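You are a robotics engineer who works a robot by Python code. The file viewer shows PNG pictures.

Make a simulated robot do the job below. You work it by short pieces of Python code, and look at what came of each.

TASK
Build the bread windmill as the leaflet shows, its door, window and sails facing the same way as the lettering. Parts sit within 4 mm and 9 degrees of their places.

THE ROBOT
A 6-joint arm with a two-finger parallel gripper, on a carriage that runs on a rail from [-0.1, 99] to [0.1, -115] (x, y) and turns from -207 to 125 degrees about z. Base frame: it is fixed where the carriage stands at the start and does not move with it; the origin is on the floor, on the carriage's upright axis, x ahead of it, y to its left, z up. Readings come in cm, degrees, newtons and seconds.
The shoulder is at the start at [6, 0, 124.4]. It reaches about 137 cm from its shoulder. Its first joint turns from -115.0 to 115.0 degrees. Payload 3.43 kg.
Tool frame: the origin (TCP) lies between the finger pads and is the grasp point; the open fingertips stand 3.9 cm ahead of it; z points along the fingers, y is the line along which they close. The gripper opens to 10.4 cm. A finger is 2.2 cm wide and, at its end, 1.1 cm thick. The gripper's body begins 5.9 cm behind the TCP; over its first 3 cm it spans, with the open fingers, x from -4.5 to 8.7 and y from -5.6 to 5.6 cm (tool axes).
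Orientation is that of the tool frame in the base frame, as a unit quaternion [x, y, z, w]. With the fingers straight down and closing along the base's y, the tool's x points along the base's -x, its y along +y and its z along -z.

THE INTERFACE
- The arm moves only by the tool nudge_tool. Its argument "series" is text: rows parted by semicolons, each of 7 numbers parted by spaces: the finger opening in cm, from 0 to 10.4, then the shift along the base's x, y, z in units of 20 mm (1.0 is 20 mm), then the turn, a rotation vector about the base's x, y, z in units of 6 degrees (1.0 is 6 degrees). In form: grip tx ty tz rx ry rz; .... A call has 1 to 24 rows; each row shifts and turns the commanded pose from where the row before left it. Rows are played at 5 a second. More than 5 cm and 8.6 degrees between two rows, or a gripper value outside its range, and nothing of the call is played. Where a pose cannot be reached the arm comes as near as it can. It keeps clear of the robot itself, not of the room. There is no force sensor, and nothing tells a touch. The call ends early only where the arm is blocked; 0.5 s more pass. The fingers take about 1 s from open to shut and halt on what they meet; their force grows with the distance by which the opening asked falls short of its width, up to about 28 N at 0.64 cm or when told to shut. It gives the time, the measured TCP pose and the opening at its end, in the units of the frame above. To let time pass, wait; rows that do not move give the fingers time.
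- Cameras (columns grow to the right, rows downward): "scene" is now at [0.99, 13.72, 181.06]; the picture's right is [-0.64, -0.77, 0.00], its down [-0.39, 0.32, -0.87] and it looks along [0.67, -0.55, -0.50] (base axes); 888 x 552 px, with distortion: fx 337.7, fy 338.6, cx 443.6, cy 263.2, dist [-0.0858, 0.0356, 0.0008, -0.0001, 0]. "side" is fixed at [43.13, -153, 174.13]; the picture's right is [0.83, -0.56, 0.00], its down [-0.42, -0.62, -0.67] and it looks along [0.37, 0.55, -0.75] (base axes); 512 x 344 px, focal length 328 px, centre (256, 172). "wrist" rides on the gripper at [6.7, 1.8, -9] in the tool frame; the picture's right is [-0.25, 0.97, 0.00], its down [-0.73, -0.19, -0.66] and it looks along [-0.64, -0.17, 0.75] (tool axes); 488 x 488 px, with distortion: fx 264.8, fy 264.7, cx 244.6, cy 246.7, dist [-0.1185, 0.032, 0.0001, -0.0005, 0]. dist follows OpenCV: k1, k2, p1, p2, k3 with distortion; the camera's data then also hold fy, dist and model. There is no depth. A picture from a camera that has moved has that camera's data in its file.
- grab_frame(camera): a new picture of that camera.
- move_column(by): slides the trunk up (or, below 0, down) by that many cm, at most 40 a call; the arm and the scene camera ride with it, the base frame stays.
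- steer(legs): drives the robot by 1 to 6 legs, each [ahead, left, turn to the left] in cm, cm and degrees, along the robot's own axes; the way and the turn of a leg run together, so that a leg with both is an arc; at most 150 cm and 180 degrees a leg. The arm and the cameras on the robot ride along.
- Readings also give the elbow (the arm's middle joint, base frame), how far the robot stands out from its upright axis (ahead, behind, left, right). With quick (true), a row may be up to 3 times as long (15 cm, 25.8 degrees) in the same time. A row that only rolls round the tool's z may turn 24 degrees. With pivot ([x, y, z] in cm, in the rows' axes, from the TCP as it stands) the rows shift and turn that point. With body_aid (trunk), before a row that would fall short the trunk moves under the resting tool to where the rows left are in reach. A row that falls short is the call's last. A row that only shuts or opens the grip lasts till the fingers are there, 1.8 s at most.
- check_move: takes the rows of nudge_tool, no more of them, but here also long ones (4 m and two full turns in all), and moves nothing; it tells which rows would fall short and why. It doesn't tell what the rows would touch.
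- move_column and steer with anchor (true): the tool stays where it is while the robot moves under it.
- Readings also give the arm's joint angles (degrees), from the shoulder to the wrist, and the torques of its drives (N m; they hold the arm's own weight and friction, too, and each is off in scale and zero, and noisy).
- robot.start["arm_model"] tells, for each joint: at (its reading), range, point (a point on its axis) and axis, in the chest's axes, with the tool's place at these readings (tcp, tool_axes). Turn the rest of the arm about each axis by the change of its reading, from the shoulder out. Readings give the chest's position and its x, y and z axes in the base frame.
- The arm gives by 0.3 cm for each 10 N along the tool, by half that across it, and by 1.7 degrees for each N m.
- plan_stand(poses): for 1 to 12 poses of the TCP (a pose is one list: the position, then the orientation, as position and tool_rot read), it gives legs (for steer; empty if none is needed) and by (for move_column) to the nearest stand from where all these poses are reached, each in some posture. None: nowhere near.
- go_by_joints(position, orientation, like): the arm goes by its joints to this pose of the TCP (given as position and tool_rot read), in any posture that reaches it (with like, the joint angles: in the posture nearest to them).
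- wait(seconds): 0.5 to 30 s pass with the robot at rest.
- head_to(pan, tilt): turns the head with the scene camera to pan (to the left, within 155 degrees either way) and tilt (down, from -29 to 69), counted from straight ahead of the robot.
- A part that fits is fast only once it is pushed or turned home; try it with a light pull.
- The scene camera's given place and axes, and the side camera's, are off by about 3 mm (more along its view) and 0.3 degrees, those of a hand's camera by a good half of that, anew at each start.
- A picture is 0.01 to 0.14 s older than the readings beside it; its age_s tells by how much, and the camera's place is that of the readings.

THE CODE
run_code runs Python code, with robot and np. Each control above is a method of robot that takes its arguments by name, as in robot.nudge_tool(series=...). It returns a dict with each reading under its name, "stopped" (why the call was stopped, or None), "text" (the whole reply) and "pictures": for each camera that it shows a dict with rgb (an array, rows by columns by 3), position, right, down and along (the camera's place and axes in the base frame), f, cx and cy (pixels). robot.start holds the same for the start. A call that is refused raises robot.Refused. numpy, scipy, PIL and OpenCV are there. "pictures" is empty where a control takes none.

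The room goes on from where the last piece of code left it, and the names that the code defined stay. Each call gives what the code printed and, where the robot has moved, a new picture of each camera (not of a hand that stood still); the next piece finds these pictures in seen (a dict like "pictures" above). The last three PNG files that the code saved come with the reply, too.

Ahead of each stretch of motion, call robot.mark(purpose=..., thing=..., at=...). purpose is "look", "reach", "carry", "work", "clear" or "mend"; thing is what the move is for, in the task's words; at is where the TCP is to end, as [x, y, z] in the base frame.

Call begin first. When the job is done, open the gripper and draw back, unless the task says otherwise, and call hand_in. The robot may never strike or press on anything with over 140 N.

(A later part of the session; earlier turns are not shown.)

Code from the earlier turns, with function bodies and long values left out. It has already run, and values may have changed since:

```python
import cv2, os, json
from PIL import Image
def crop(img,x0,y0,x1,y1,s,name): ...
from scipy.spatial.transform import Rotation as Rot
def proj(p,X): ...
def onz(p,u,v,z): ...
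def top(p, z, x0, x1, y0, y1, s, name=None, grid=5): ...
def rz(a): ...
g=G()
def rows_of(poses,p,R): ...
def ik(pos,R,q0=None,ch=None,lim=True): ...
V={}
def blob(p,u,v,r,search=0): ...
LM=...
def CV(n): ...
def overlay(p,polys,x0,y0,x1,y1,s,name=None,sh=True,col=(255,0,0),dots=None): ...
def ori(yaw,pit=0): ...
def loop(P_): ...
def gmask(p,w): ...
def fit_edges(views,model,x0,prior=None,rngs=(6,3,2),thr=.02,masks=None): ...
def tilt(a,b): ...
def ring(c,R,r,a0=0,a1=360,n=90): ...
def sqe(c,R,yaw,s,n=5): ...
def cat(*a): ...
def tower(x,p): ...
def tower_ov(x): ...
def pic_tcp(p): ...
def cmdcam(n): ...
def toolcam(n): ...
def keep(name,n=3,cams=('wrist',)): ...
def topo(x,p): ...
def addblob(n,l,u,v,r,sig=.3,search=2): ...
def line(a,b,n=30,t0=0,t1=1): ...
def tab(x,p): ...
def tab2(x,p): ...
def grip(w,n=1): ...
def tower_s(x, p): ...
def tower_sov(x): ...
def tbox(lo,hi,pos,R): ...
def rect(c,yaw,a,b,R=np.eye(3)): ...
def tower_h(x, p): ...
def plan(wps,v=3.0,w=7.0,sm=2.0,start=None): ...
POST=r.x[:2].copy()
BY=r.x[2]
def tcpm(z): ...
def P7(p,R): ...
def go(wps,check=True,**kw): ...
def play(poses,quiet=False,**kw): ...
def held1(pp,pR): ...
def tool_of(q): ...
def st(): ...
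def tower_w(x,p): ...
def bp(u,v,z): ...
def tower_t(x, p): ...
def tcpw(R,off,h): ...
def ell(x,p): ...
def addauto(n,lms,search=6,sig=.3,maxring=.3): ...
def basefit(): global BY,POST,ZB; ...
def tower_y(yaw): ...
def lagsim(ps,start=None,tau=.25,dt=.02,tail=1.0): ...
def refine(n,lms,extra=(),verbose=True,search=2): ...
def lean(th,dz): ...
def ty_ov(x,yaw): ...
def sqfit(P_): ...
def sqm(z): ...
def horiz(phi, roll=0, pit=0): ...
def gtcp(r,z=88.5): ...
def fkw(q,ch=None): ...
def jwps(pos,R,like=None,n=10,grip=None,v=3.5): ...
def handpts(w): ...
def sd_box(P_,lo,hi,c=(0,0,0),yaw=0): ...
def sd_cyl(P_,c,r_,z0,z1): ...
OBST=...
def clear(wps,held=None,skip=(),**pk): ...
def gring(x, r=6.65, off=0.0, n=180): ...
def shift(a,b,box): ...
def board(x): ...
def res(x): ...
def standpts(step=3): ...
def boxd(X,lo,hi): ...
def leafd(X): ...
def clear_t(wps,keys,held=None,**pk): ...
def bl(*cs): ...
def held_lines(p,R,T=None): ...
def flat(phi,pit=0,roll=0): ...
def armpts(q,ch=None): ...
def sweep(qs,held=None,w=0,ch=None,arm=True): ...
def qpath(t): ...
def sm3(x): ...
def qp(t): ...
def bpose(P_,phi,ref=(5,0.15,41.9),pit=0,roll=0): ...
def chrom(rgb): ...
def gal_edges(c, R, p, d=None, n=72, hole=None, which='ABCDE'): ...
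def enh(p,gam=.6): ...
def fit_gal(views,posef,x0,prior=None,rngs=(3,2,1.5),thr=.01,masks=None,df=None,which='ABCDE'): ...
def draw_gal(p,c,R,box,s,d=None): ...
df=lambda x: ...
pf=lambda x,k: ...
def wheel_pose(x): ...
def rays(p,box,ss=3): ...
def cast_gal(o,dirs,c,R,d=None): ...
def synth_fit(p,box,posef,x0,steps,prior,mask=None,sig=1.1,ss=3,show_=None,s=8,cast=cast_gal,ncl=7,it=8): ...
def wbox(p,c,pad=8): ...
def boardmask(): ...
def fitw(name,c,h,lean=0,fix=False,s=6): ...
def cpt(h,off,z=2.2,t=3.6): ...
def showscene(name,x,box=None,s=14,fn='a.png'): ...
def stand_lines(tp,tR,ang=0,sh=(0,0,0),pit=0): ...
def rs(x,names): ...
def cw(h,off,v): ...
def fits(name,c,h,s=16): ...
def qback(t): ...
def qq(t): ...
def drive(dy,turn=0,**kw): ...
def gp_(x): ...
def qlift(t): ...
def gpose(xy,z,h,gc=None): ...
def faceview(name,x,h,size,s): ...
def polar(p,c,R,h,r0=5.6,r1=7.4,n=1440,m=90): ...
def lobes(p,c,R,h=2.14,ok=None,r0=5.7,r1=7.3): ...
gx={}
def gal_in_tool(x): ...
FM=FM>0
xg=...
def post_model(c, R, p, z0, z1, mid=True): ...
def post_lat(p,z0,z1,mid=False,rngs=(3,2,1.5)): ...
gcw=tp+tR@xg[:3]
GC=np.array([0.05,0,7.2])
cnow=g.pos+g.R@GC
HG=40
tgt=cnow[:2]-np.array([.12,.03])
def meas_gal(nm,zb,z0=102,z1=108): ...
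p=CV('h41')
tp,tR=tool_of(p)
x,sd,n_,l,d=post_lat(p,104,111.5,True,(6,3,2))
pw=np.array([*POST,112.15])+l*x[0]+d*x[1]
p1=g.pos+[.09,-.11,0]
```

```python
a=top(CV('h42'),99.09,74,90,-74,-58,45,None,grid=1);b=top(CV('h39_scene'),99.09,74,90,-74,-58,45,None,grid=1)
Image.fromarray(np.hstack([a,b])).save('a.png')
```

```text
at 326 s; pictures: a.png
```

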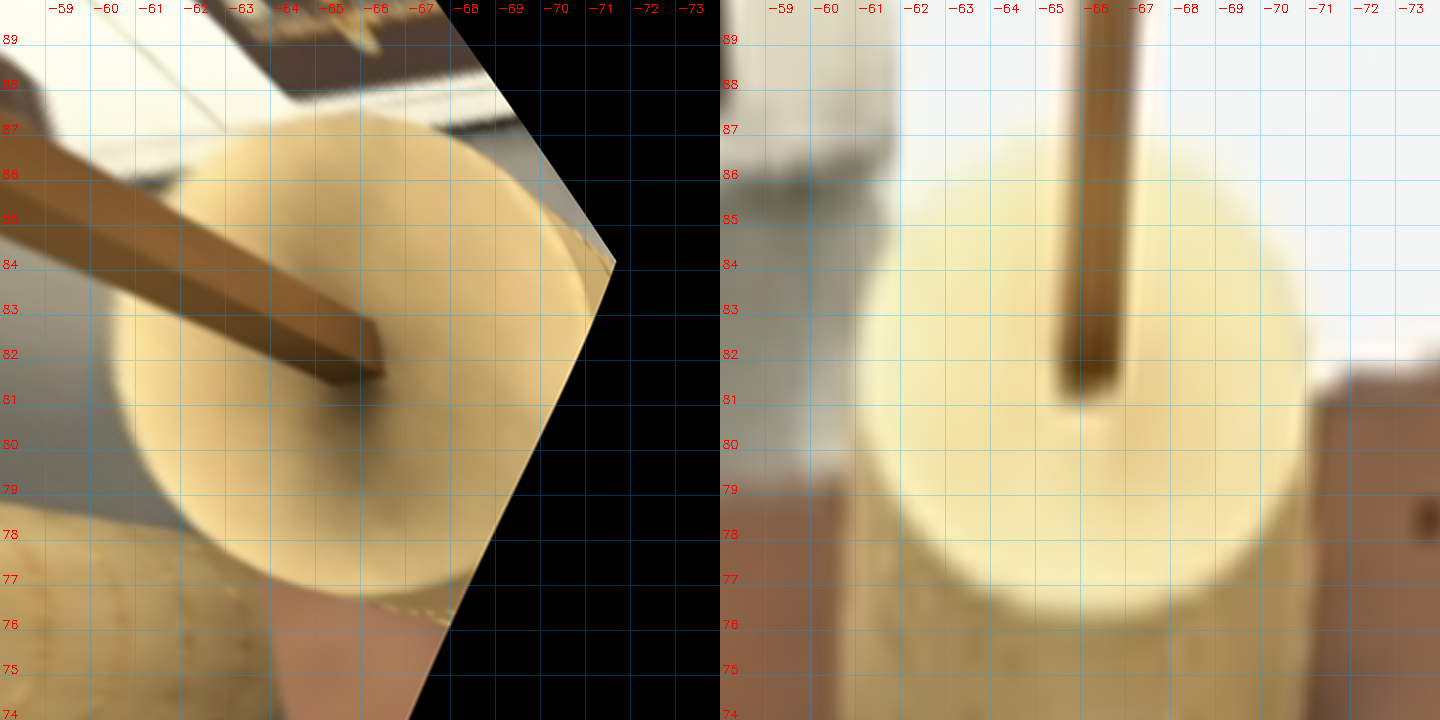

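```python
p1=g.pos.copy();p1[2]=102.8
go([(p1,None,1.85,1.1)],sm=2.5);st()
keep('h43',n=4,cams=('wrist','scene'))
Image.fromarray(cv2.resize(enh(V['h43'],.7)['rgb'][0:330,150:450],None,fx=3.5,fy=3.5,interpolation=cv2.INTER_CUBIC)).save('a.png')
```

```text
t 328.3 pos [76.45, -70.86, 102.62] err [ 0.03 -0.04 -0.18] rot err [-0.15  0.07 -0.01] grip 2.11 J [7.9, 45.6, 0.0, 138.1, -45.0, -92.4, -92.7] stopped None
tq [1.91, -60.86, 0.05, -2.1, -0.33, -1.99, 0.06]
h43 pic-cmd [ 0.19 -0.17 -0.05] [-0.35  0.29  0.02]
at 328 s; pictures: scene, wrist, side, a.png
```

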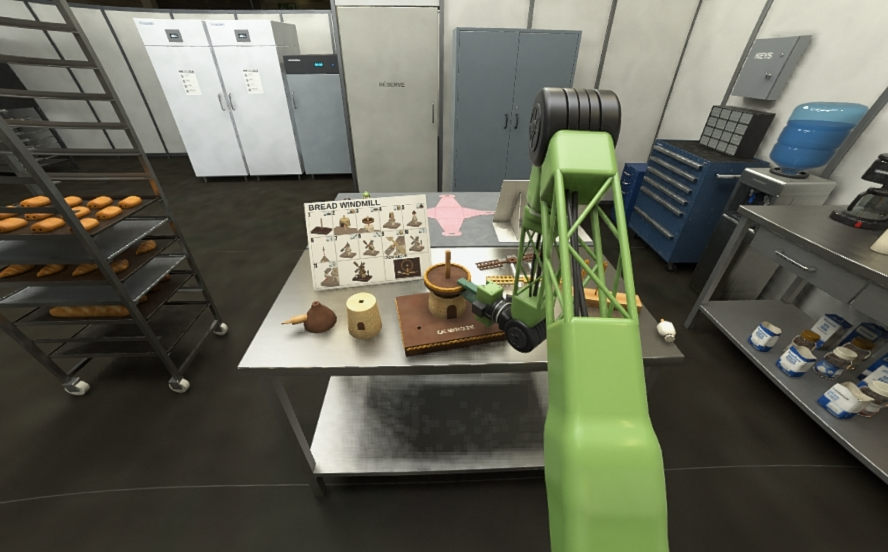

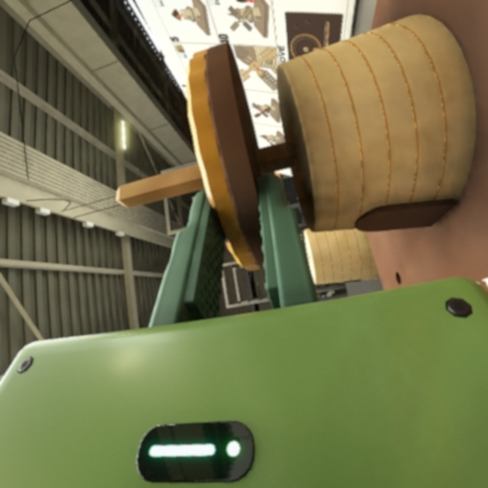

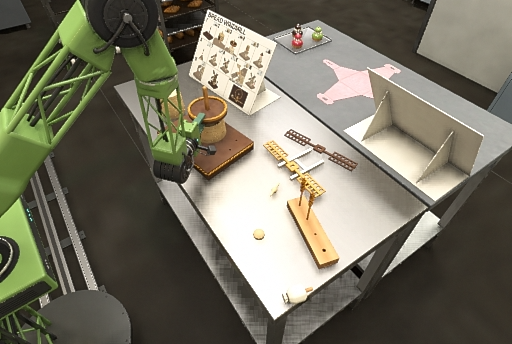

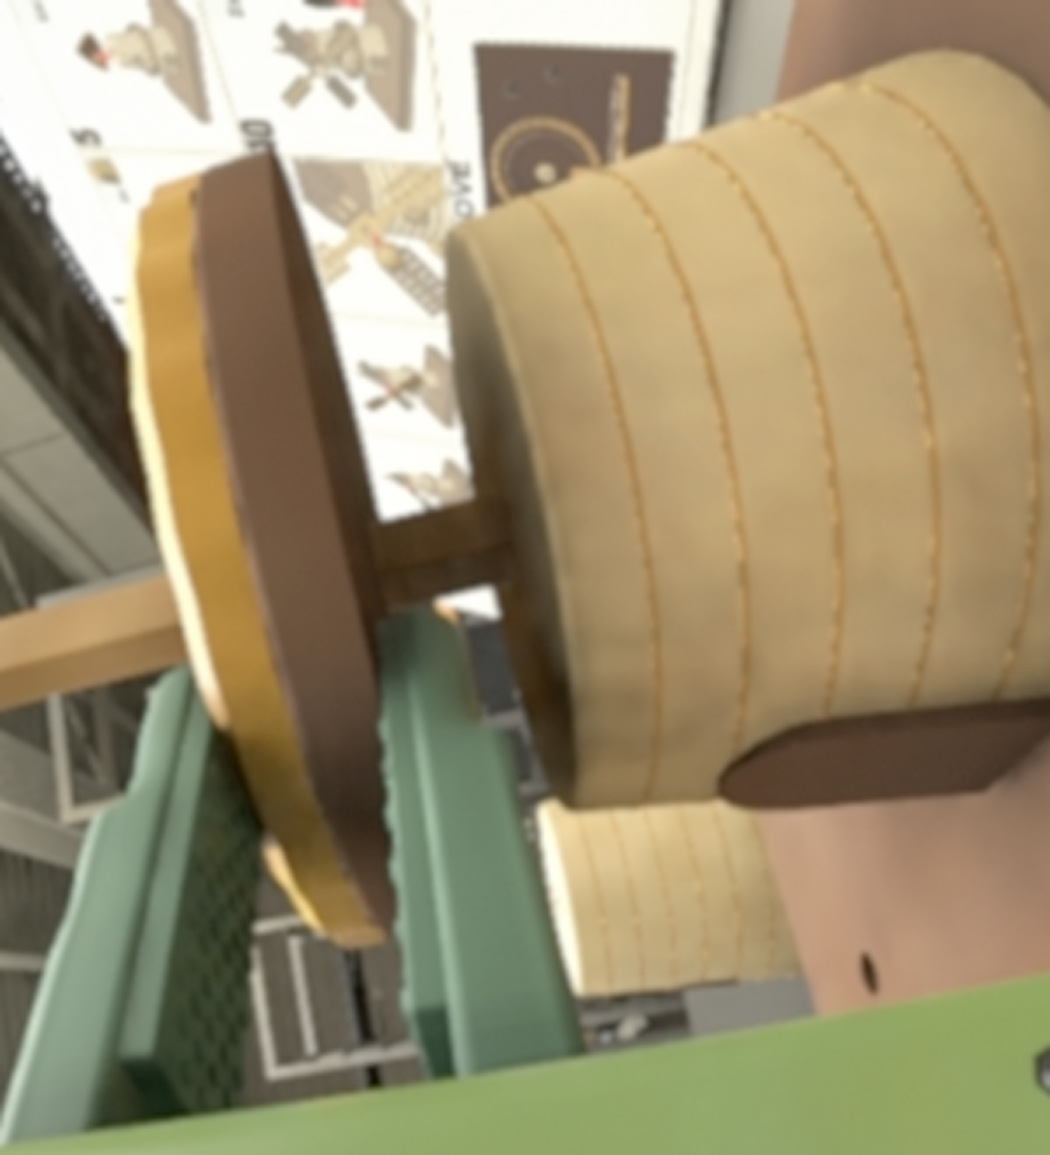

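```python
zt_=g.R[:,2];p0=g.pos.copy()
pb=p0-2.65*zt_
go([(p0,None,2.9,1),(pb,None,2.9,.8),(pb+[0,0,-.03],None,2.9,.02),(pb+[0,0,-2.45],None,2.9,.55)],sm=1.2);st()
keep('h44',n=6,cams=('wrist','scene'))
Image.fromarray(cv2.resize(enh(V['h44'],.7)['rgb'][0:330,150:450],None,fx=3.5,fy=3.5,interpolation=cv2.INTER_CUBIC)).save('a.png')
```

```text
t 331.0 pos [74.36, -72.56, 100.29] err [-0.03 -0.03 -0.06] rot err [0.25 0.15 0.06] grip 2.9 J [9.8, 48.3, 0.0, 140.3, -47.2, -95.9, -96.1] stopped None
tq [1.26, -60.55, -0.9, -0.5, -0.35, -1.37, 0.11]
h44 pic-cmd [ 0.11  0.   -0.04] [0.   0.26 0.05]
at 331 s; pictures: scene, wrist, side, a.png
```

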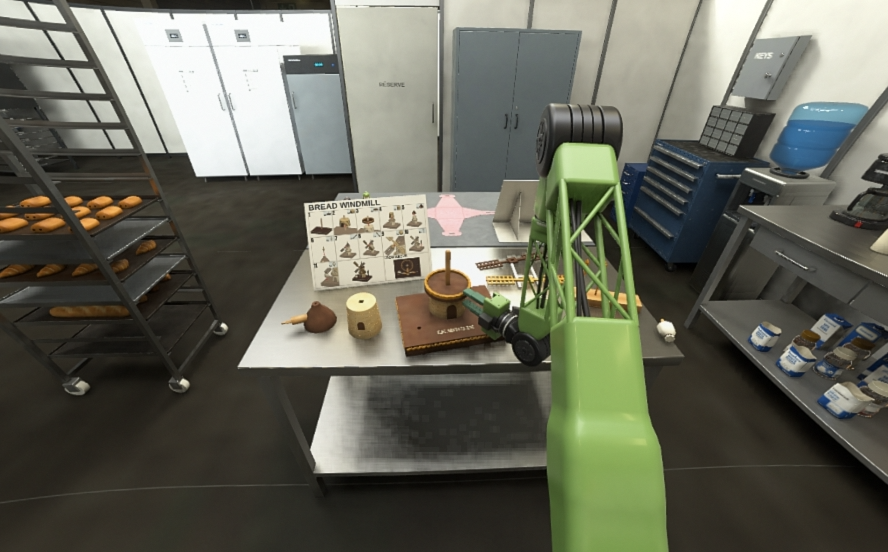

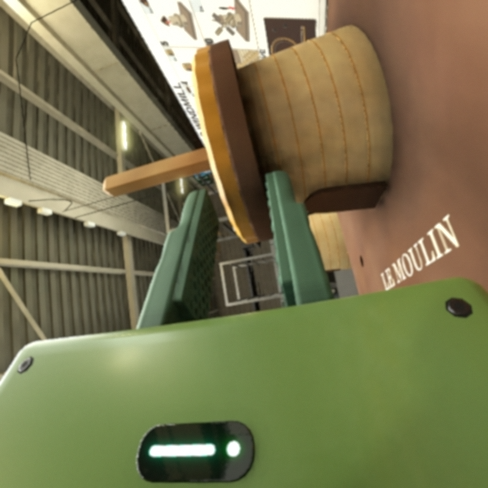

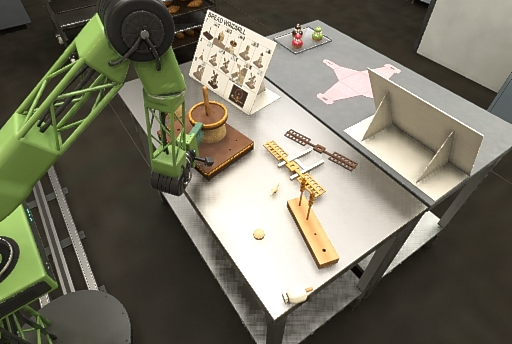

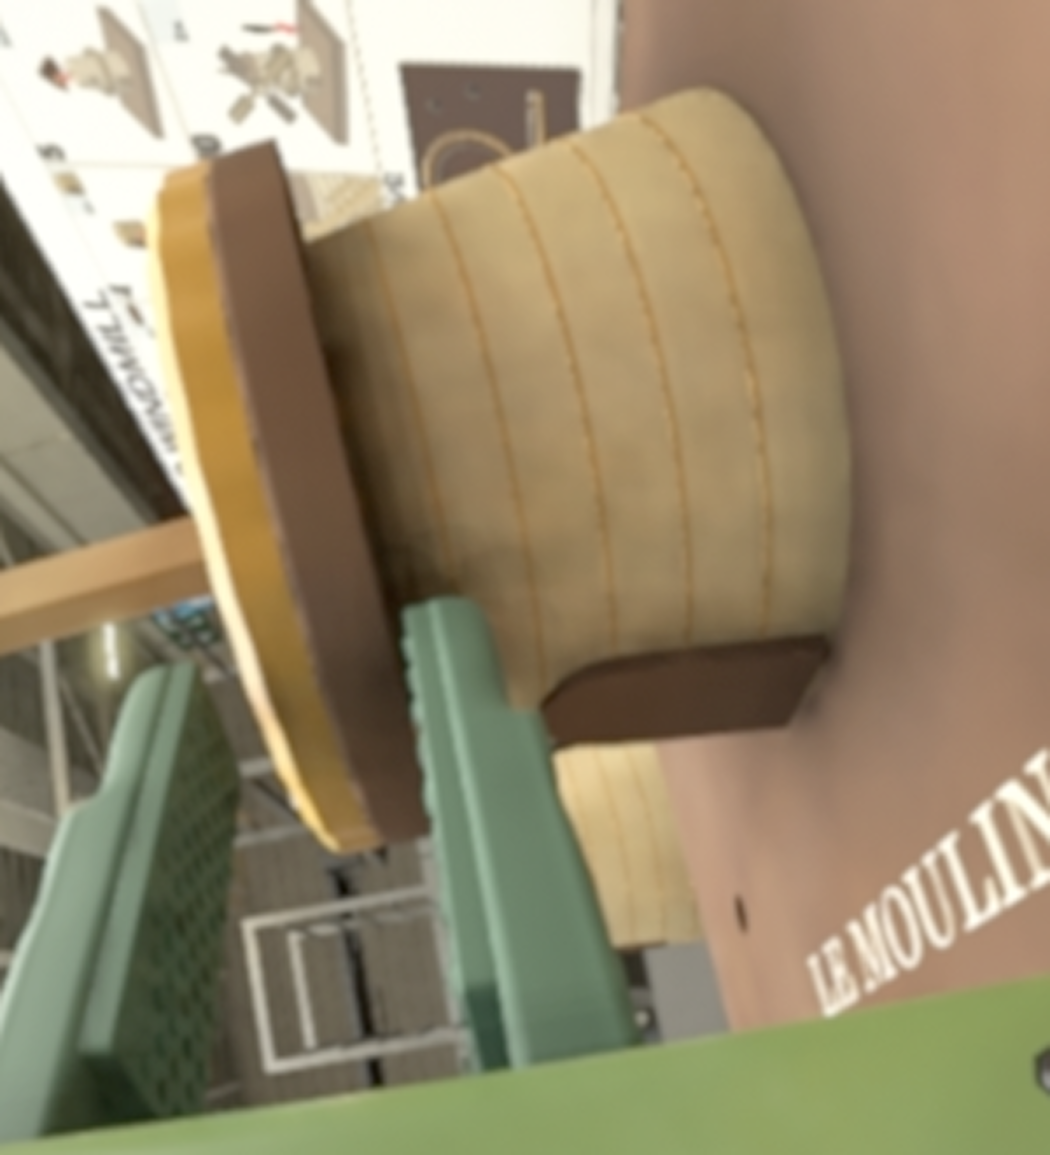

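```python
p=CV('h44');mk=gmask(None,2.9)
xg,sd,md=synth_fit(p,(185,32,280,250),lambda x:(np.array(x[:3]),tilt(x[3],x[4])),[*POST,99.1,0,0],[.05,.05,.04,.4,.4],[.3,.3,.5,5,5],mask=mk,sig=.8,ss=2,show_='a.png',s=4);print(np.round(xg,2),np.round(sd,2),md)
xq,sd,md=synth_fit(cmdcam('h44'),(185,32,280,250),lambda x:(np.array(x[:3]),tilt(x[3],x[4])),[*POST,99.1,0,0],[.05,.05,.04,.4,.4],[.3,.3,.5,5,5],mask=mk,sig=.8,ss=2);print(np.round(xq,2))
print(LM.keys(),LM['t2'])
OBST['gallery']=lambda P_:sd_cyl(P_,POST,7.0,99.1,101.3)
pb=g.pos-2.8*g.R[:,2];qb,_=ik(pb,g.R)
YC2=-50
qD,e=ik(np.array([77.3,-41.4-(YC2+80.3),120]),ori(0),[0,30,0,110,0,35,0]);print(qb,qD)
def qf(t):
    a=sm3(t/.7);b=sm3((t-.05)/.5);d=sm3((t-.22)/.78);q=qb.copy()
    q[:4]+=(qD-qb)[:4]*a;q[4]+=(0-qb[4])*b;q[6]+=(qD-qb)[6]*sm3(t);q[5]+=(qD-qb)[5]*(.35*a+.65*d);return q
qs=[qf(t) for t in np.linspace(0,1,31)];sweep(qs,None,w=6)
for q in qs[::3]: print(np.round(q),np.round(fkw(q)[0]),np.round(fkw(q)[1][:,2],2))
```

```text
[ 82.11 -65.91  99.07  -0.47  -0.22] [0.01 0.01 0.01 0.07 0.05] 0.16780811441475255
[ 82.08 -65.87  99.09  -0.8   -0.31]
dict_keys(['hL', 'hR1', 'hR2', 't1', 't2', 'cap', 'gal', 'ho4', 'ho3', 'bFR', 'bRL', 'bRR', 'ptop', 't1b', 'gs']) (array([ 77.28, -41.36,  97.9 ]), 1.6)
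[ 12.25  48.26   0.   142.67 -49.77 -97.11 -98.32] [ -3.66  23.77   0.   102.89   0.    53.34   6.66]
{'table': (6.9, 0), 'base': (2.9, 0), 'post': (4.0, 5), 't1': (-0.4, 5), 'gallery': (-1.1, 6)}
[ 12.  48.   0. 143. -50. -97. -98.] [ 72. -74. 100.] [ 0.77  0.64 -0.  ]
[ 11.  47.   0. 140. -48. -94. -95.] [ 74. -74. 101.] [ 0.77  0.64 -0.01]
[  9.  43.   0. 135. -39. -87. -87.] [ 81. -74. 104.] [ 0.84  0.54 -0.03]
[  6.  39.   0. 127. -25. -74. -76.] [ 89. -76. 110.] [ 0.93  0.36 -0.06]
[  3.  33.   0. 119. -11. -52. -61.] [ 94. -76. 117.] [ 0.97  0.15 -0.18]
[ -1.  29.   0. 111.  -1. -26. -46.] [ 96. -74. 122.] [ 0.92  0.07 -0.4 ]
[ -3.  25.   0. 105.   0.  -0. -30.] [ 94. -71. 125.] [ 0.76  0.08 -0.64]
[ -4.  24.   0. 103.   0.  21. -16.] [ 89. -70. 123.] [ 0.53  0.06 -0.85]
[ -4.  24.   0. 103.   0.  37.  -4.] [ 83. -71. 121.] [ 0.27  0.03 -0.96]
[ -4.  24.   0. 103.   0.  49.   4.] [ 79. -72. 120.] [ 0.08  0.01 -1.  ]
[ -4.  24.   0. 103.   0.  53.   7.] [ 77. -72. 120.] [ 0.  0. -1.]
at 331 s; pictures: a.png
```

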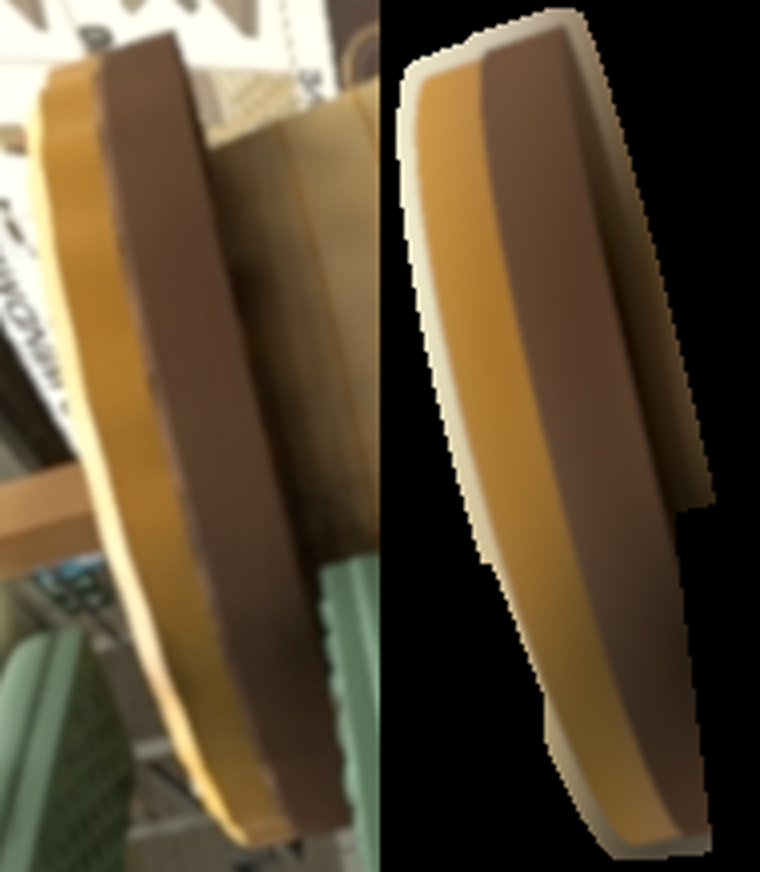

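```python
pu=pb+[1.5,-2.5,13];Ru=flat(28);qb,e=ik(pu,Ru);print(qb,e)
qs=[qf(t) for t in np.linspace(0,1,25)]
wps=[(pb,None,3.2,1.6),(pu,Ru,4.5,3.2)]+[(*fkw(q),4.5+5.9*t,3.5) for q,t in zip(qs[1:],np.linspace(0,1,25)[1:])]
o=clear_t(wps,['gallery','post','leaflet'],w=8)
ps=plan(wps,w=8);print(len(ps))
```

```text
[ 11.04  33.37   0.   143.18 -36.09 -87.21 -87.97] 6.14427711014062e-07
t [0.  0.3 0.6 0.9 1.2 1.5 1.8 2.1 2.4 2.7 3.  3.3 3.6 3.9 4.2 4.5 4.8 5.1 5.4 5.7 6.  6.3]
gallery [ 0.2  0.2  0.5  1.4  3.5  6.8  9.1 11.3 13.6 15.4 17.2 18.5 19.  18.9 18.3 17.4 16.4 15.5 15.  14.9 14.8 14.8]
post [ 5.1  5.5  6.8  7.6  7.9  7.7  6.8  7.5  9.   8.9 10.3 11.4 11.8 12.3 11.5  9.2  6.5  4.7  4.5  4.6  4.8  4.8]
leaflet [26.8 27.2 28.4 29.9 31.  31.6 30.2 27.9 25.5 24.  22.6 21.8 22.  22.7 23.9 24.9 26.9 29.7 32.2 33.6 34.  34.1]
28
at 331 s; pictures: none, as the robot has not moved
```

```python
robot.mark(purpose='clear',thing='gallery',at=[float(a) for a in wps[-1][0]])
go(wps,w=8);st()
keep('h45',n=4,cams=('wrist',))
robot.mark(purpose='reach',thing='upper tower',at=[77.3,-41.4,98.5])
drive(YC2-g.last['robot x, y, heading'][1],-3.0)
keep('h46',n=6,cams=('wrist','scene','side'))
Image.fromarray(cv2.resize(np.hstack([V['h45']['rgb'],V['h46']['rgb']]),None,fx=1.6,fy=1.6,interpolation=cv2.INTER_CUBIC)).save('a.png')
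```

```text
t 337.6 pos [77.26, -71.69, 119.8] err [-0.04  0.01 -0.2 ] rot err [ 0.11 -0.11 -0.11] grip 10.4 J [-3.7, 23.8, 0.0, 103.2, 0.0, 52.9, 6.8] stopped None
tq [1.97, -49.42, 0.08, -10.59, -0.16, 0.28, 0.11]
h45 pic-cmd [-0.08 -0.16 -0.19] [ 0.23 -0.06 -0.03]
drive [0.35, -50.02, 0.3] [77.55, -45.4, 119.86] None 10.4 
h46 pic-cmd [-0.1  -0.14  0.01] [ 0.21  0.03 -0.03]
at 340 s; pictures: scene, wrist, side, a.png
```

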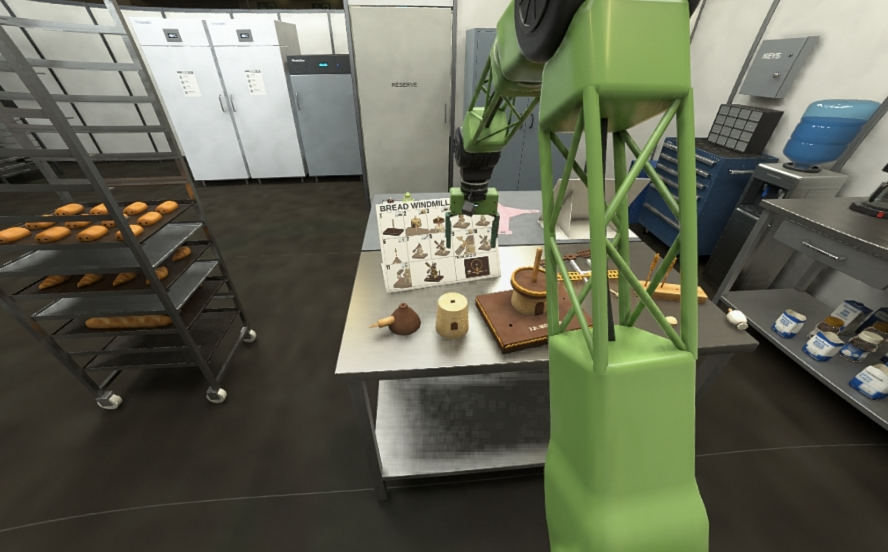

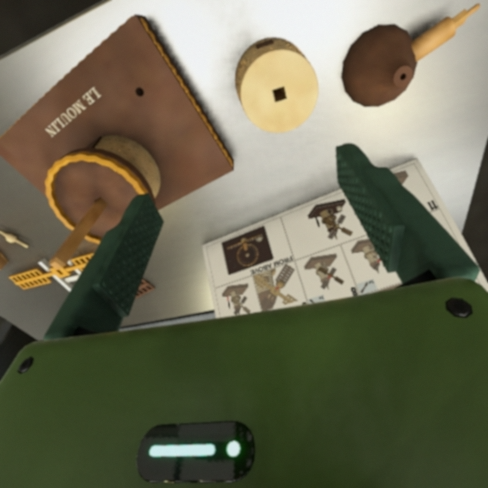

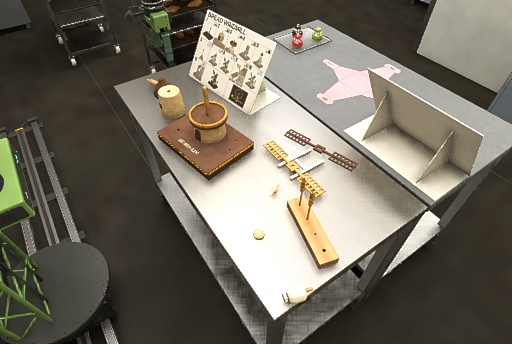

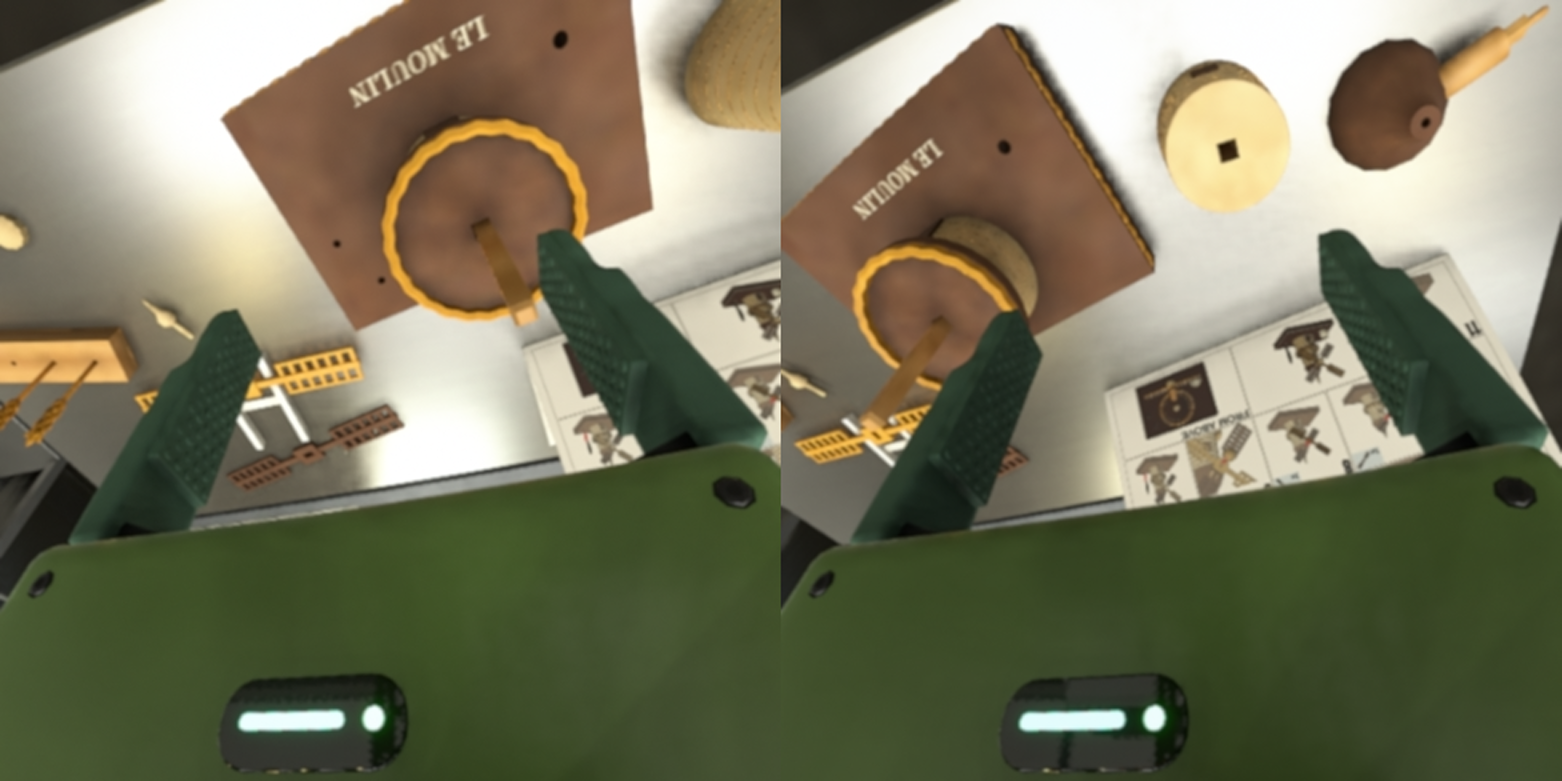

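```python
import inspect
st()
print(sorted(V.keys()))
```

```text
tq [1.29, -48.0, -0.39, -10.21, -0.47, 0.04, 0.09]
['c0', 'g1', 'g1_scene', 'g1_side', 'g2', 'g3', 'g4', 'g4_scene', 'g4_side', 'g5', 'g5_scene', 'g5_side', 'g6', 'g6_scene', 'g6_side', 'g7', 'g8', 'g9', 'g9_scene', 'g9_side', 'h1', 'h10', 'h10_scene', 'h10_side', 'h11', 'h11_scene', 'h11_side', 'h12', 'h12_scene', 'h13', 'h13_scene', 'h14', 'h15', 'h16', 'h17', 'h18', 'h19', 'h1_scene', 'h1_side', 'h2', 'h20', 'h20_scene', 'h21', 'h21_scene', 'h22', 'h23', 'h24', 'h24_scene', 'h25', 'h25_scene', 'h26', 'h26_scene', 'h27', 'h27_scene', 'h28', 'h28_scene', 'h29', 'h2_scene', 'h2_side', 'h3', 'h30', 'h30_scene', 'h31_scene', 'h32', 'h32_scene', 'h32_side', 'h33_scene', 'h33_side', 'h34_scene', 'h34_side', 'h35', 'h35_scene', 'h36', 'h36_scene', 'h37', 'h37_scene', 'h38', 'h38_scene', 'h39', 'h39_scene', 'h39_side', 'h4', 'h40', 'h40_scene', 'h40_side', 'h41', 'h41_scene', 'h41_side', 'h42', 'h42_scene', 'h43', 'h43_scene', 'h44', 'h44_scene', 'h45', 'h46', 'h46_scene', 'h46_side', 'h4_scene', 'h4_side', 'h5', 'h5_scene', 'h5_side', 'h6', 'h6_scene', 'h6_side', 'h7', 'h7_scene', 'h7_side', 'h8', 'h8_side', 'h9', 'h9_scene', 'h9_side', 'leaf1', 'leaf1_scene', 's0', 'tool', 'w0', 'w1', 'w10', 'w10_scene', 'w10_side', 'w11', 'w11_scene', 'w11_side', 'w12', 'w13', 'w14', 'w14_scene', 'w14_side', 'w15', 'w15_scene', 'w15_side', 'w16', 'w16_scene', 'w16_side', 'w17', 'w18', 'w18_scene', 'w18_side', 'w19', 'w19_scene', 'w19_side', 'w1_scene', 'w2', 'w20', 'w20_scene', 'w20_side', 'w21', 'w21_scene', 'w21_side', 'w22', 'w23', 'w23_scene', 'w23_side', 'w24', 'w24_scene', 'w24_side', 'w25', 'w25_scene', 'w25_side', 'w26', 'w27', 'w27_scene', 'w27_side', 'w28', 'w29', 'w29_scene', 'w29_side', 'w2_scene', 'w3', 'w30', 'w30_scene',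 'w30_side', 'w31', 'w31_scene', 'w31_side', 'w32', 'w33', 'w34', 'w34_scene', 'w34_side', 'w35', 'w36', 'w37', 'w37_scene', 'w37_side', 'w38', 'w38_scene', 'w38_side', 'w3_scene', 'w4', 'w4_scene', 'w5', 'w5_scene', 'w6', 'w7', 'w7_scene', 'w7_side', 'w8', 'w8_scene', 'w8_side', 'w9', 'w9_scene', 'w9_side']
at 340 s; pictures: none, as the robot has not moved
```

```python
print(g.last['text'])
Image.fromarray(cv2.resize(V['h46']['rgb'],None,fx=2,fy=2,interpolation=cv2.INTER_CUBIC)).save('a.png')
Image.fromarray(cv2.resize(V['leaf1']['rgb'],None,fx=2,fy=2,interpolation=cv2.INTER_CUBIC)).save('b.png')
Image.fromarray(V['h46_scene']['rgb']).save('c.png')
```

```text
time: 339.9
position: [77.55, -45.4, 119.86]
tool_rot: [0.026, 1.0, 0.0, 0.001]
grip_width: 10.4
joint angles: [-3.7, 23.8, 0.0, 103.2, 0.0, 52.9, 6.8]
joint torques: [1.29, -48.0, -0.39, -10.21, -0.47, 0.04, 0.09]
elbow: [37.95, -48.18, 165.19]
trunk travel left (down, up): [-65.4, 33.6]
robot x, y, heading: [0.35, -50.02, 0.3]
stands out: [83.4, 29.2, 172.3, 87.7]
chest position: [0.12, -50.26, 103.92]
chest axes: [[1.0, 0.0018, 0.0001], [-0.0018, 1.0, 0.0], [-0.0001, 0.0, 1.0]]
head pan, tilt: [-5.1, 33.1]
at 340 s; pictures: a.png, b.png, c.png
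```

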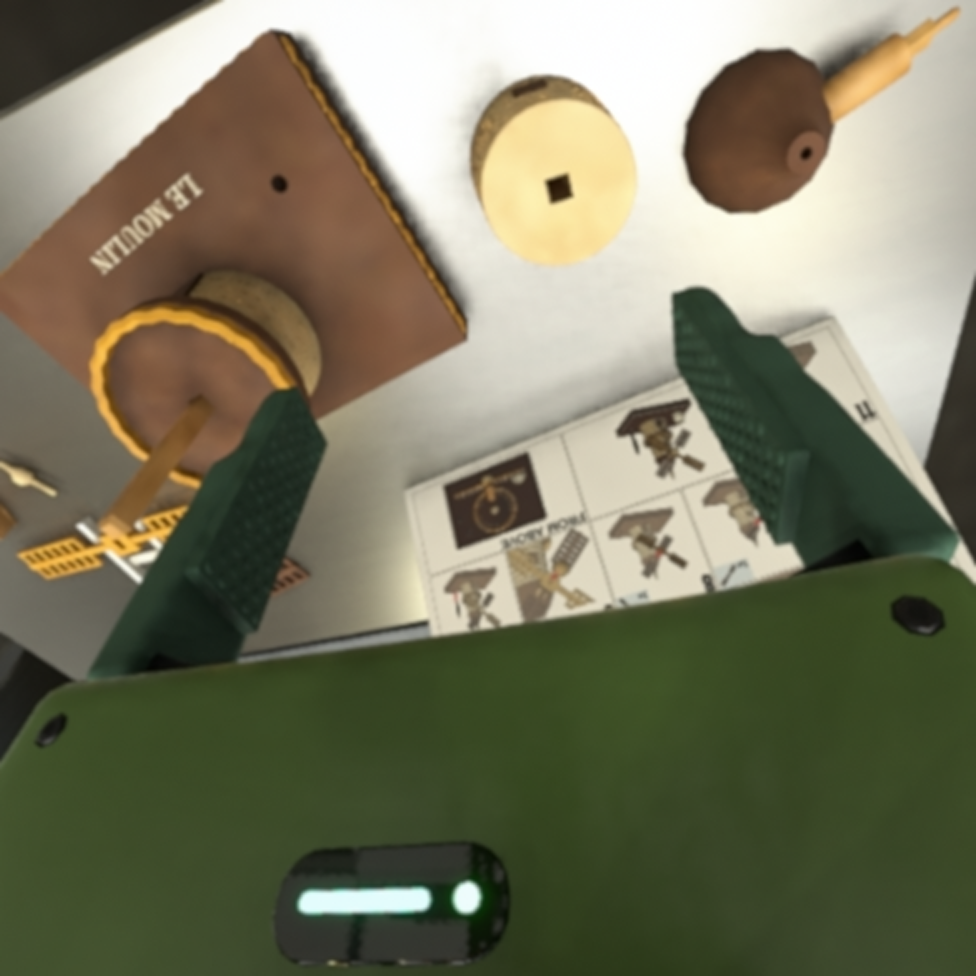

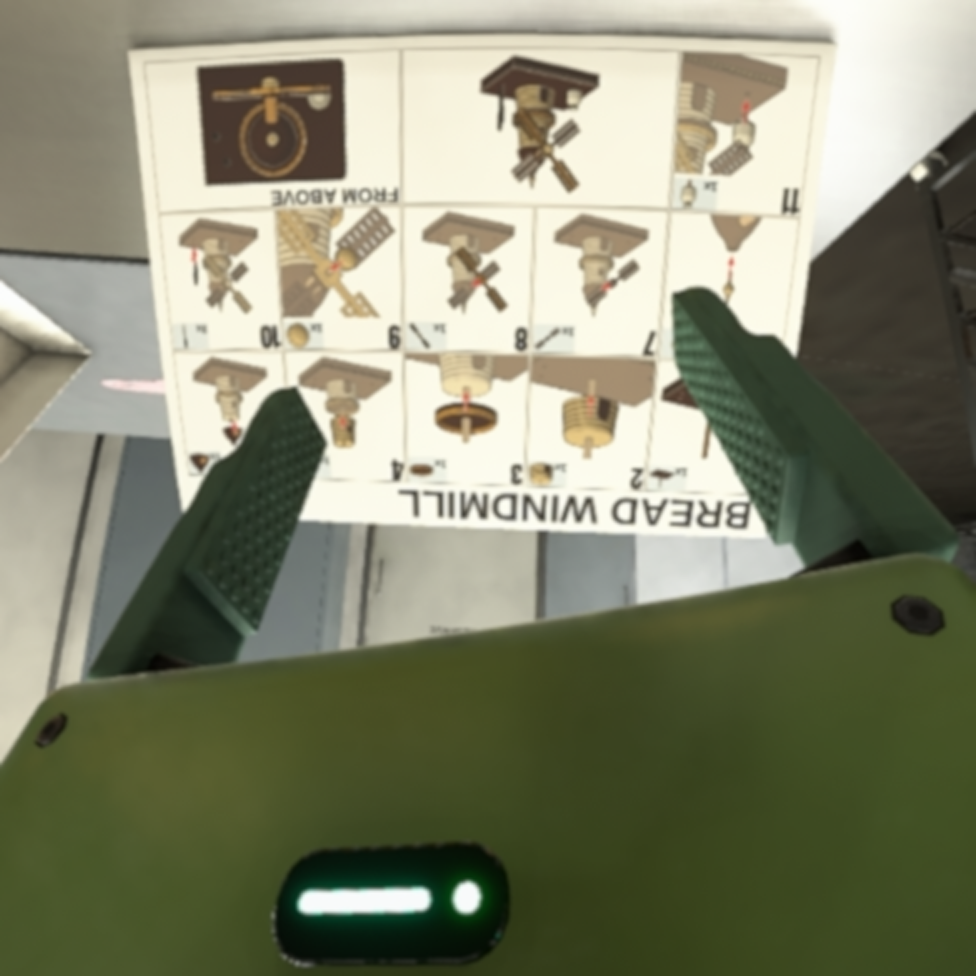

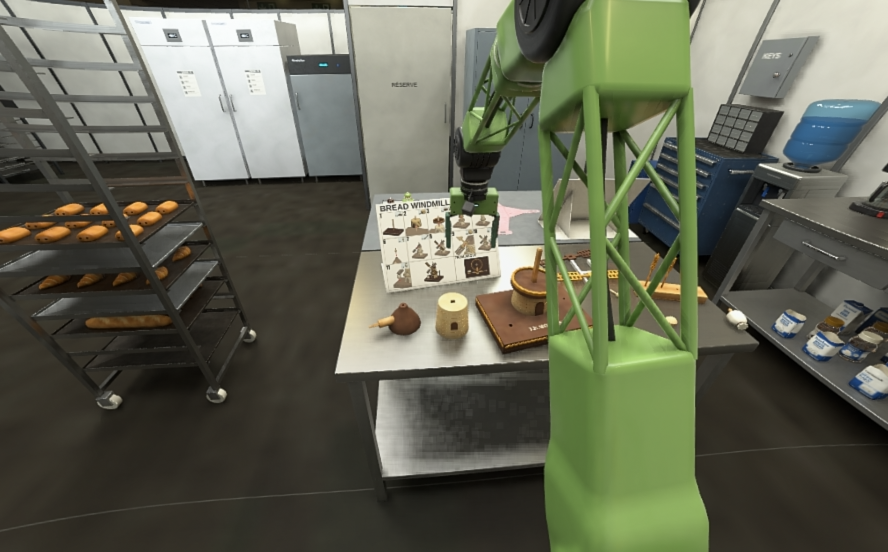

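```python
views=[CV(n) for n in ['h46','w1','w3','w19','w20','w30']]
x0=np.array([77.28,-41.36,97.9,0,0,0,4.15,5.1,10.])
for nm,vs in [('h46',views[:1]),('all',views)]:
    x,sd,n_,md=fit_edges(vs,tower,x0,prior=[1,1,.01 if nm=='h46' else 1,.01,.01,10,1,1,.01 if nm=='h46' else 1],rngs=(4,3,2,1.5))
    print(nm,x.round(2),sd.round(2),n_,md)
p=views[0];x,sd,n_,md=fit_edges([p],tower,x0,prior=[1,1,.01,.01,.01,10,1,1,.01],rngs=(4,3,2,1.5))
P_,_=tower(x,p)
overlay(p,[a[None] for a in P_],220,25,330,145,8,'a.png',sh=False)
print(robot.check_move(series='; '.join(rows_of([(np.array([77.28,-41.36,98.5]),ori(0),10.4),(np.array([77.28,-41.36,125]),ori(0),10.4),(np.array([*POST,125]),ori(BY),10.4),(np.array([*POST,110.8]),ori(BY),10.4)],g.pos,g.R)))['text'])
```

```text
h46 [ 77.22 -41.24  97.9   -0.    -0.    -0.1    4.17   5.1   10.  ] [0.01 0.01 0.01 0.01 0.01 2.65 0.   0.01 0.01] 174 0.1332318913702309
all [ 77.31 -41.35  97.84   0.     0.16  -0.25   4.18   5.11   9.93] [0.   0.   0.01 0.01 0.05 1.83 0.   0.01 0.03] 814 0.1700505699645825
every row is in reach
at 340 s; pictures: scene, wrist, side, a.png
```

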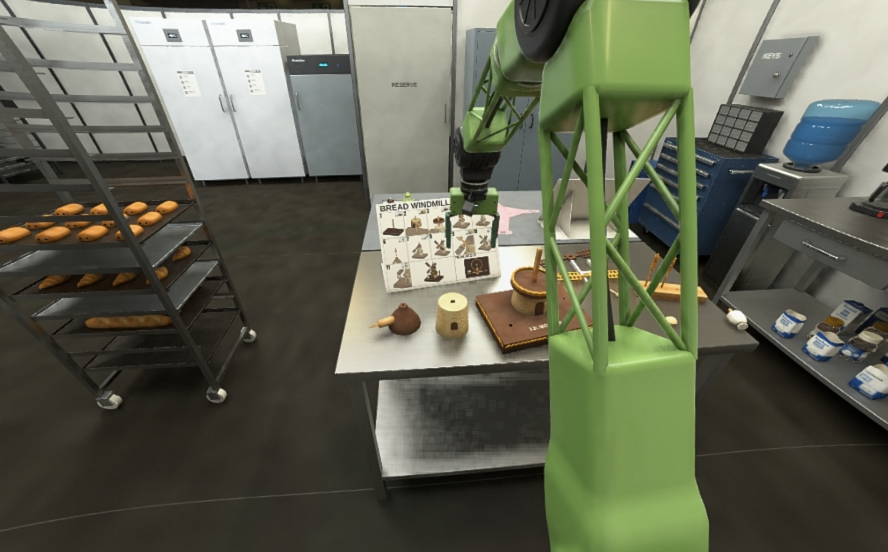

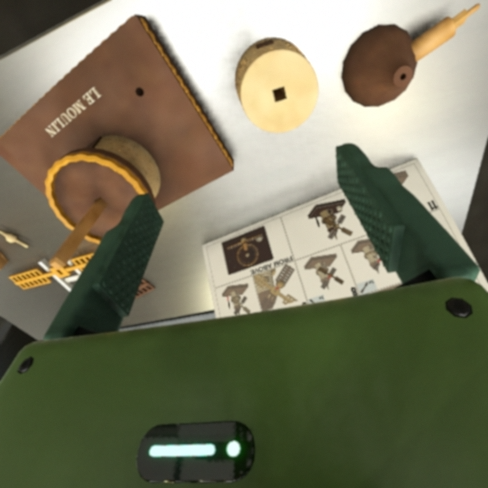

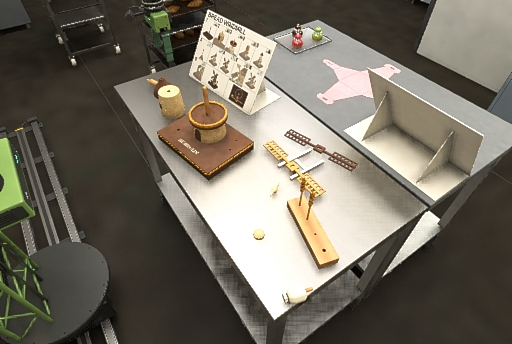

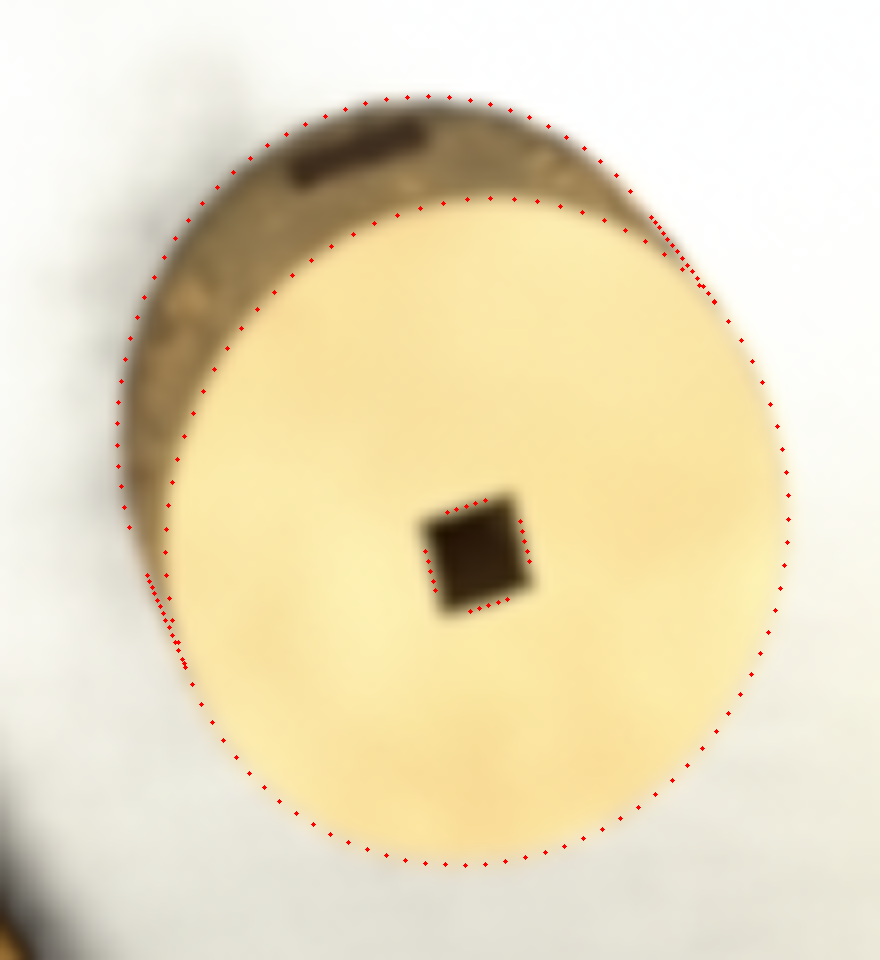

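```python
T2=np.array([77.28,-41.33,97.9])
robot.mark(purpose='reach',thing='upper tower',at=[77.28,-41.33,98.5])
wps=[(np.array([77.28,-41.33,108]),ori(0),10.4,3),(np.array([77.28,-41.33,103.2]),ori(0),10.4,2)]
clear(wps)
go(wps);st()
keep('i1',3,('wrist','scene','side'))
p=toolcam('i1')
def tower_tt(x,p):
    # tool frame, z down: top centre, tilt, yaw, r
    R=tilt(x[3],x[4]);return cat(ring(x[:3],R,x[6]),sqe(x[:3],R,x[5],1.3))
x,sd,n_,md=fit_edges([p],tower_tt,[0,0,5.3,0,0,0,4.17],prior=[1,1,1,.01,.01,10,.01],rngs=(6,4,2,1.5))
print(x.round(2),sd.round(2),n_,md)
P_,_=tower_tt(x,p)
overlay(p,[a[None] for a in P_],120,60,380,300,4,'a.png',sh=False)
```

```text
9 rows; clearance {'t2': (1.44, 2.8), 'cap': (4.32, 2.7)}
t 342.1 pos [77.4, -41.38, 103.12] err [ 0.12 -0.05 -0.08] rot err [-0.11  0.   -0.23] grip 10.4 J [-7.0, 32.9, 0.0, 111.6, -0.1, 35.5, 7.4] stopped None
tq [1.3, -55.29, -0.26, -8.23, -0.31, 0.0, 0.12]
i1 pic-cmd [ 0.11 -0.18  0.02] [ 0.04  0.03 -0.18]
[ 0.07  0.22  5.36 -0.    0.   -0.31  4.17] [0.02 0.01 0.04 0.01 0.01 2.13 0.01] 107 0.12693598687099064
at 342 s; pictures: scene, wrist, side, a.png
```

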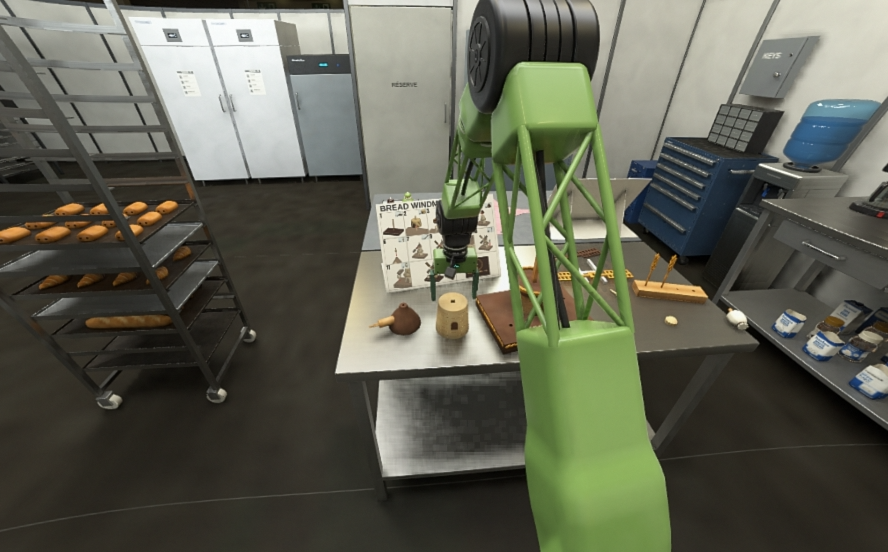

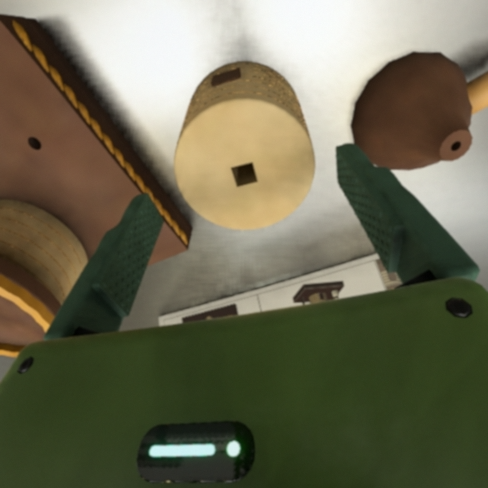

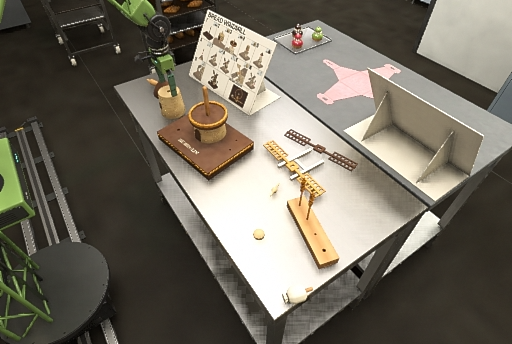

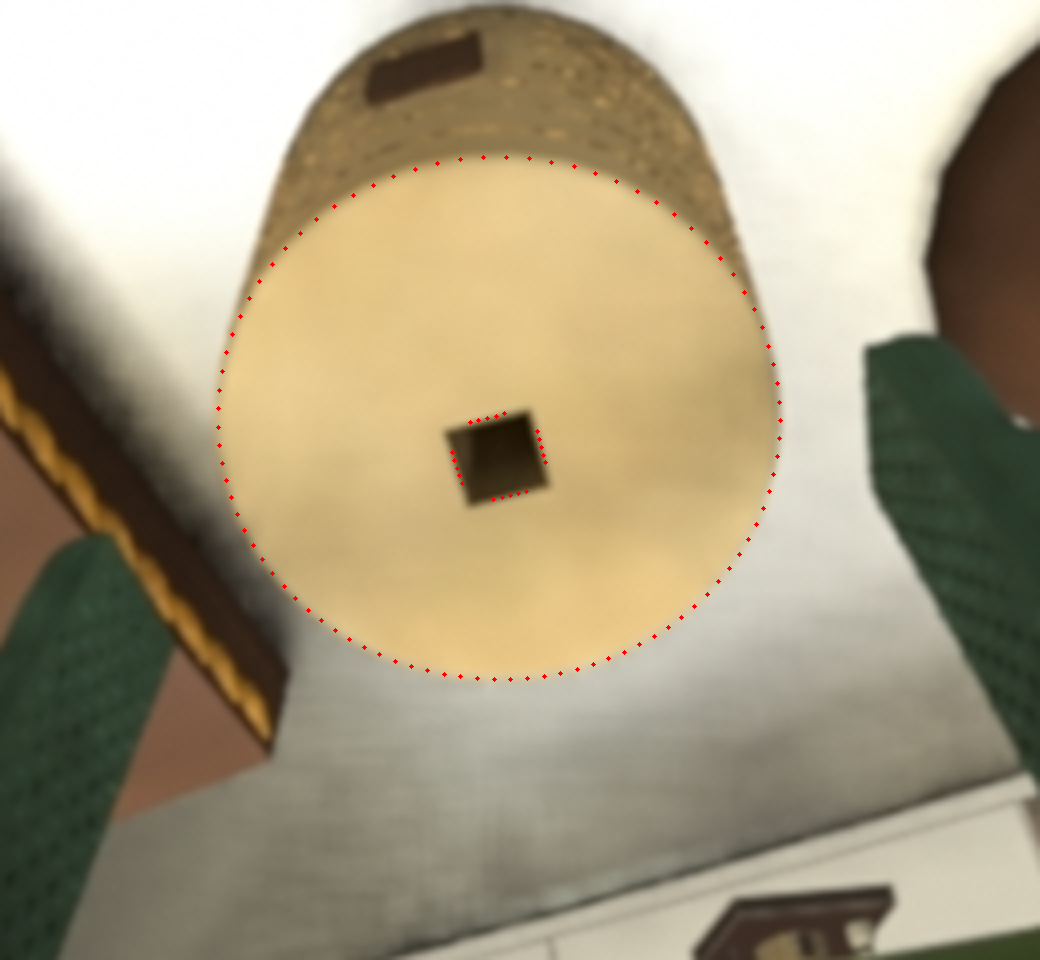

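```python
G2=np.array([77.22,-41.17,98.5])
go([(G2+[0,0,3.3],ori(0),10.4,1.5),(G2,ori(0),10.4,1.2)],sm=1.5);st()
grip(8.6,3);st()
keep('i2',3)
p=toolcam('i2')
def tower_s(x,p):
    A=tilt(x[3],x[4])@np.diag([x[5],x[6],1]);P_,T_=cat(ring(np.zeros(3),np.eye(3),4.17),sqe(np.zeros(3),np.eye(3),x[7],1.3,9))
    return x[:3]+P_@A.T,T_@A.T
x,sd,n_,md=fit_edges([p],tower_s,[0,0,0.65,0,0,1,.97,0],prior=[1,1,1,.01,.01,.001,.1,10],rngs=(6,4,2,1.5))
print(x.round(3),sd.round(3),n_,md)
P_,_=tower_s(x,p)
overlay(p,[a[None] for a in P_],100,80,400,340,3,'a.png',sh=False)
```

```text
t 343.6 pos [77.24, -41.17, 98.44] err [ 0.02  0.   -0.06] rot err [-0.11  0.   -0.23] grip 10.4 J [-7.2, 35.9, 0.0, 113.3, -0.1, 30.8, 7.6] stopped None
tq [1.4, -58.66, 0.17, -7.36, -0.22, 0.03, 0.03]
t 344.6 pos [77.23, -41.17, 98.44] err [ 0.01  0.   -0.06] rot err [ 0.    0.   -0.23] grip 8.67 J [-7.1, 35.9, 0.0, 113.3, 0.0, 30.7, 7.5] stopped None
tq [1.4, -58.28, -0.93, -7.66, -0.42, 0.15, 0.08]
i2 pic-cmd [-0.03 -0.23 -0.02] [ 0.19  0.05 -0.26]
[-0.05  0.03  0.66  0.    0.    1.    0.98 -0.24] [0.01 0.   0.01 0.01 0.01 0.   0.   1.62] 125 0.14451565228517868
at 345 s; pictures: scene, wrist, side, a.png
```

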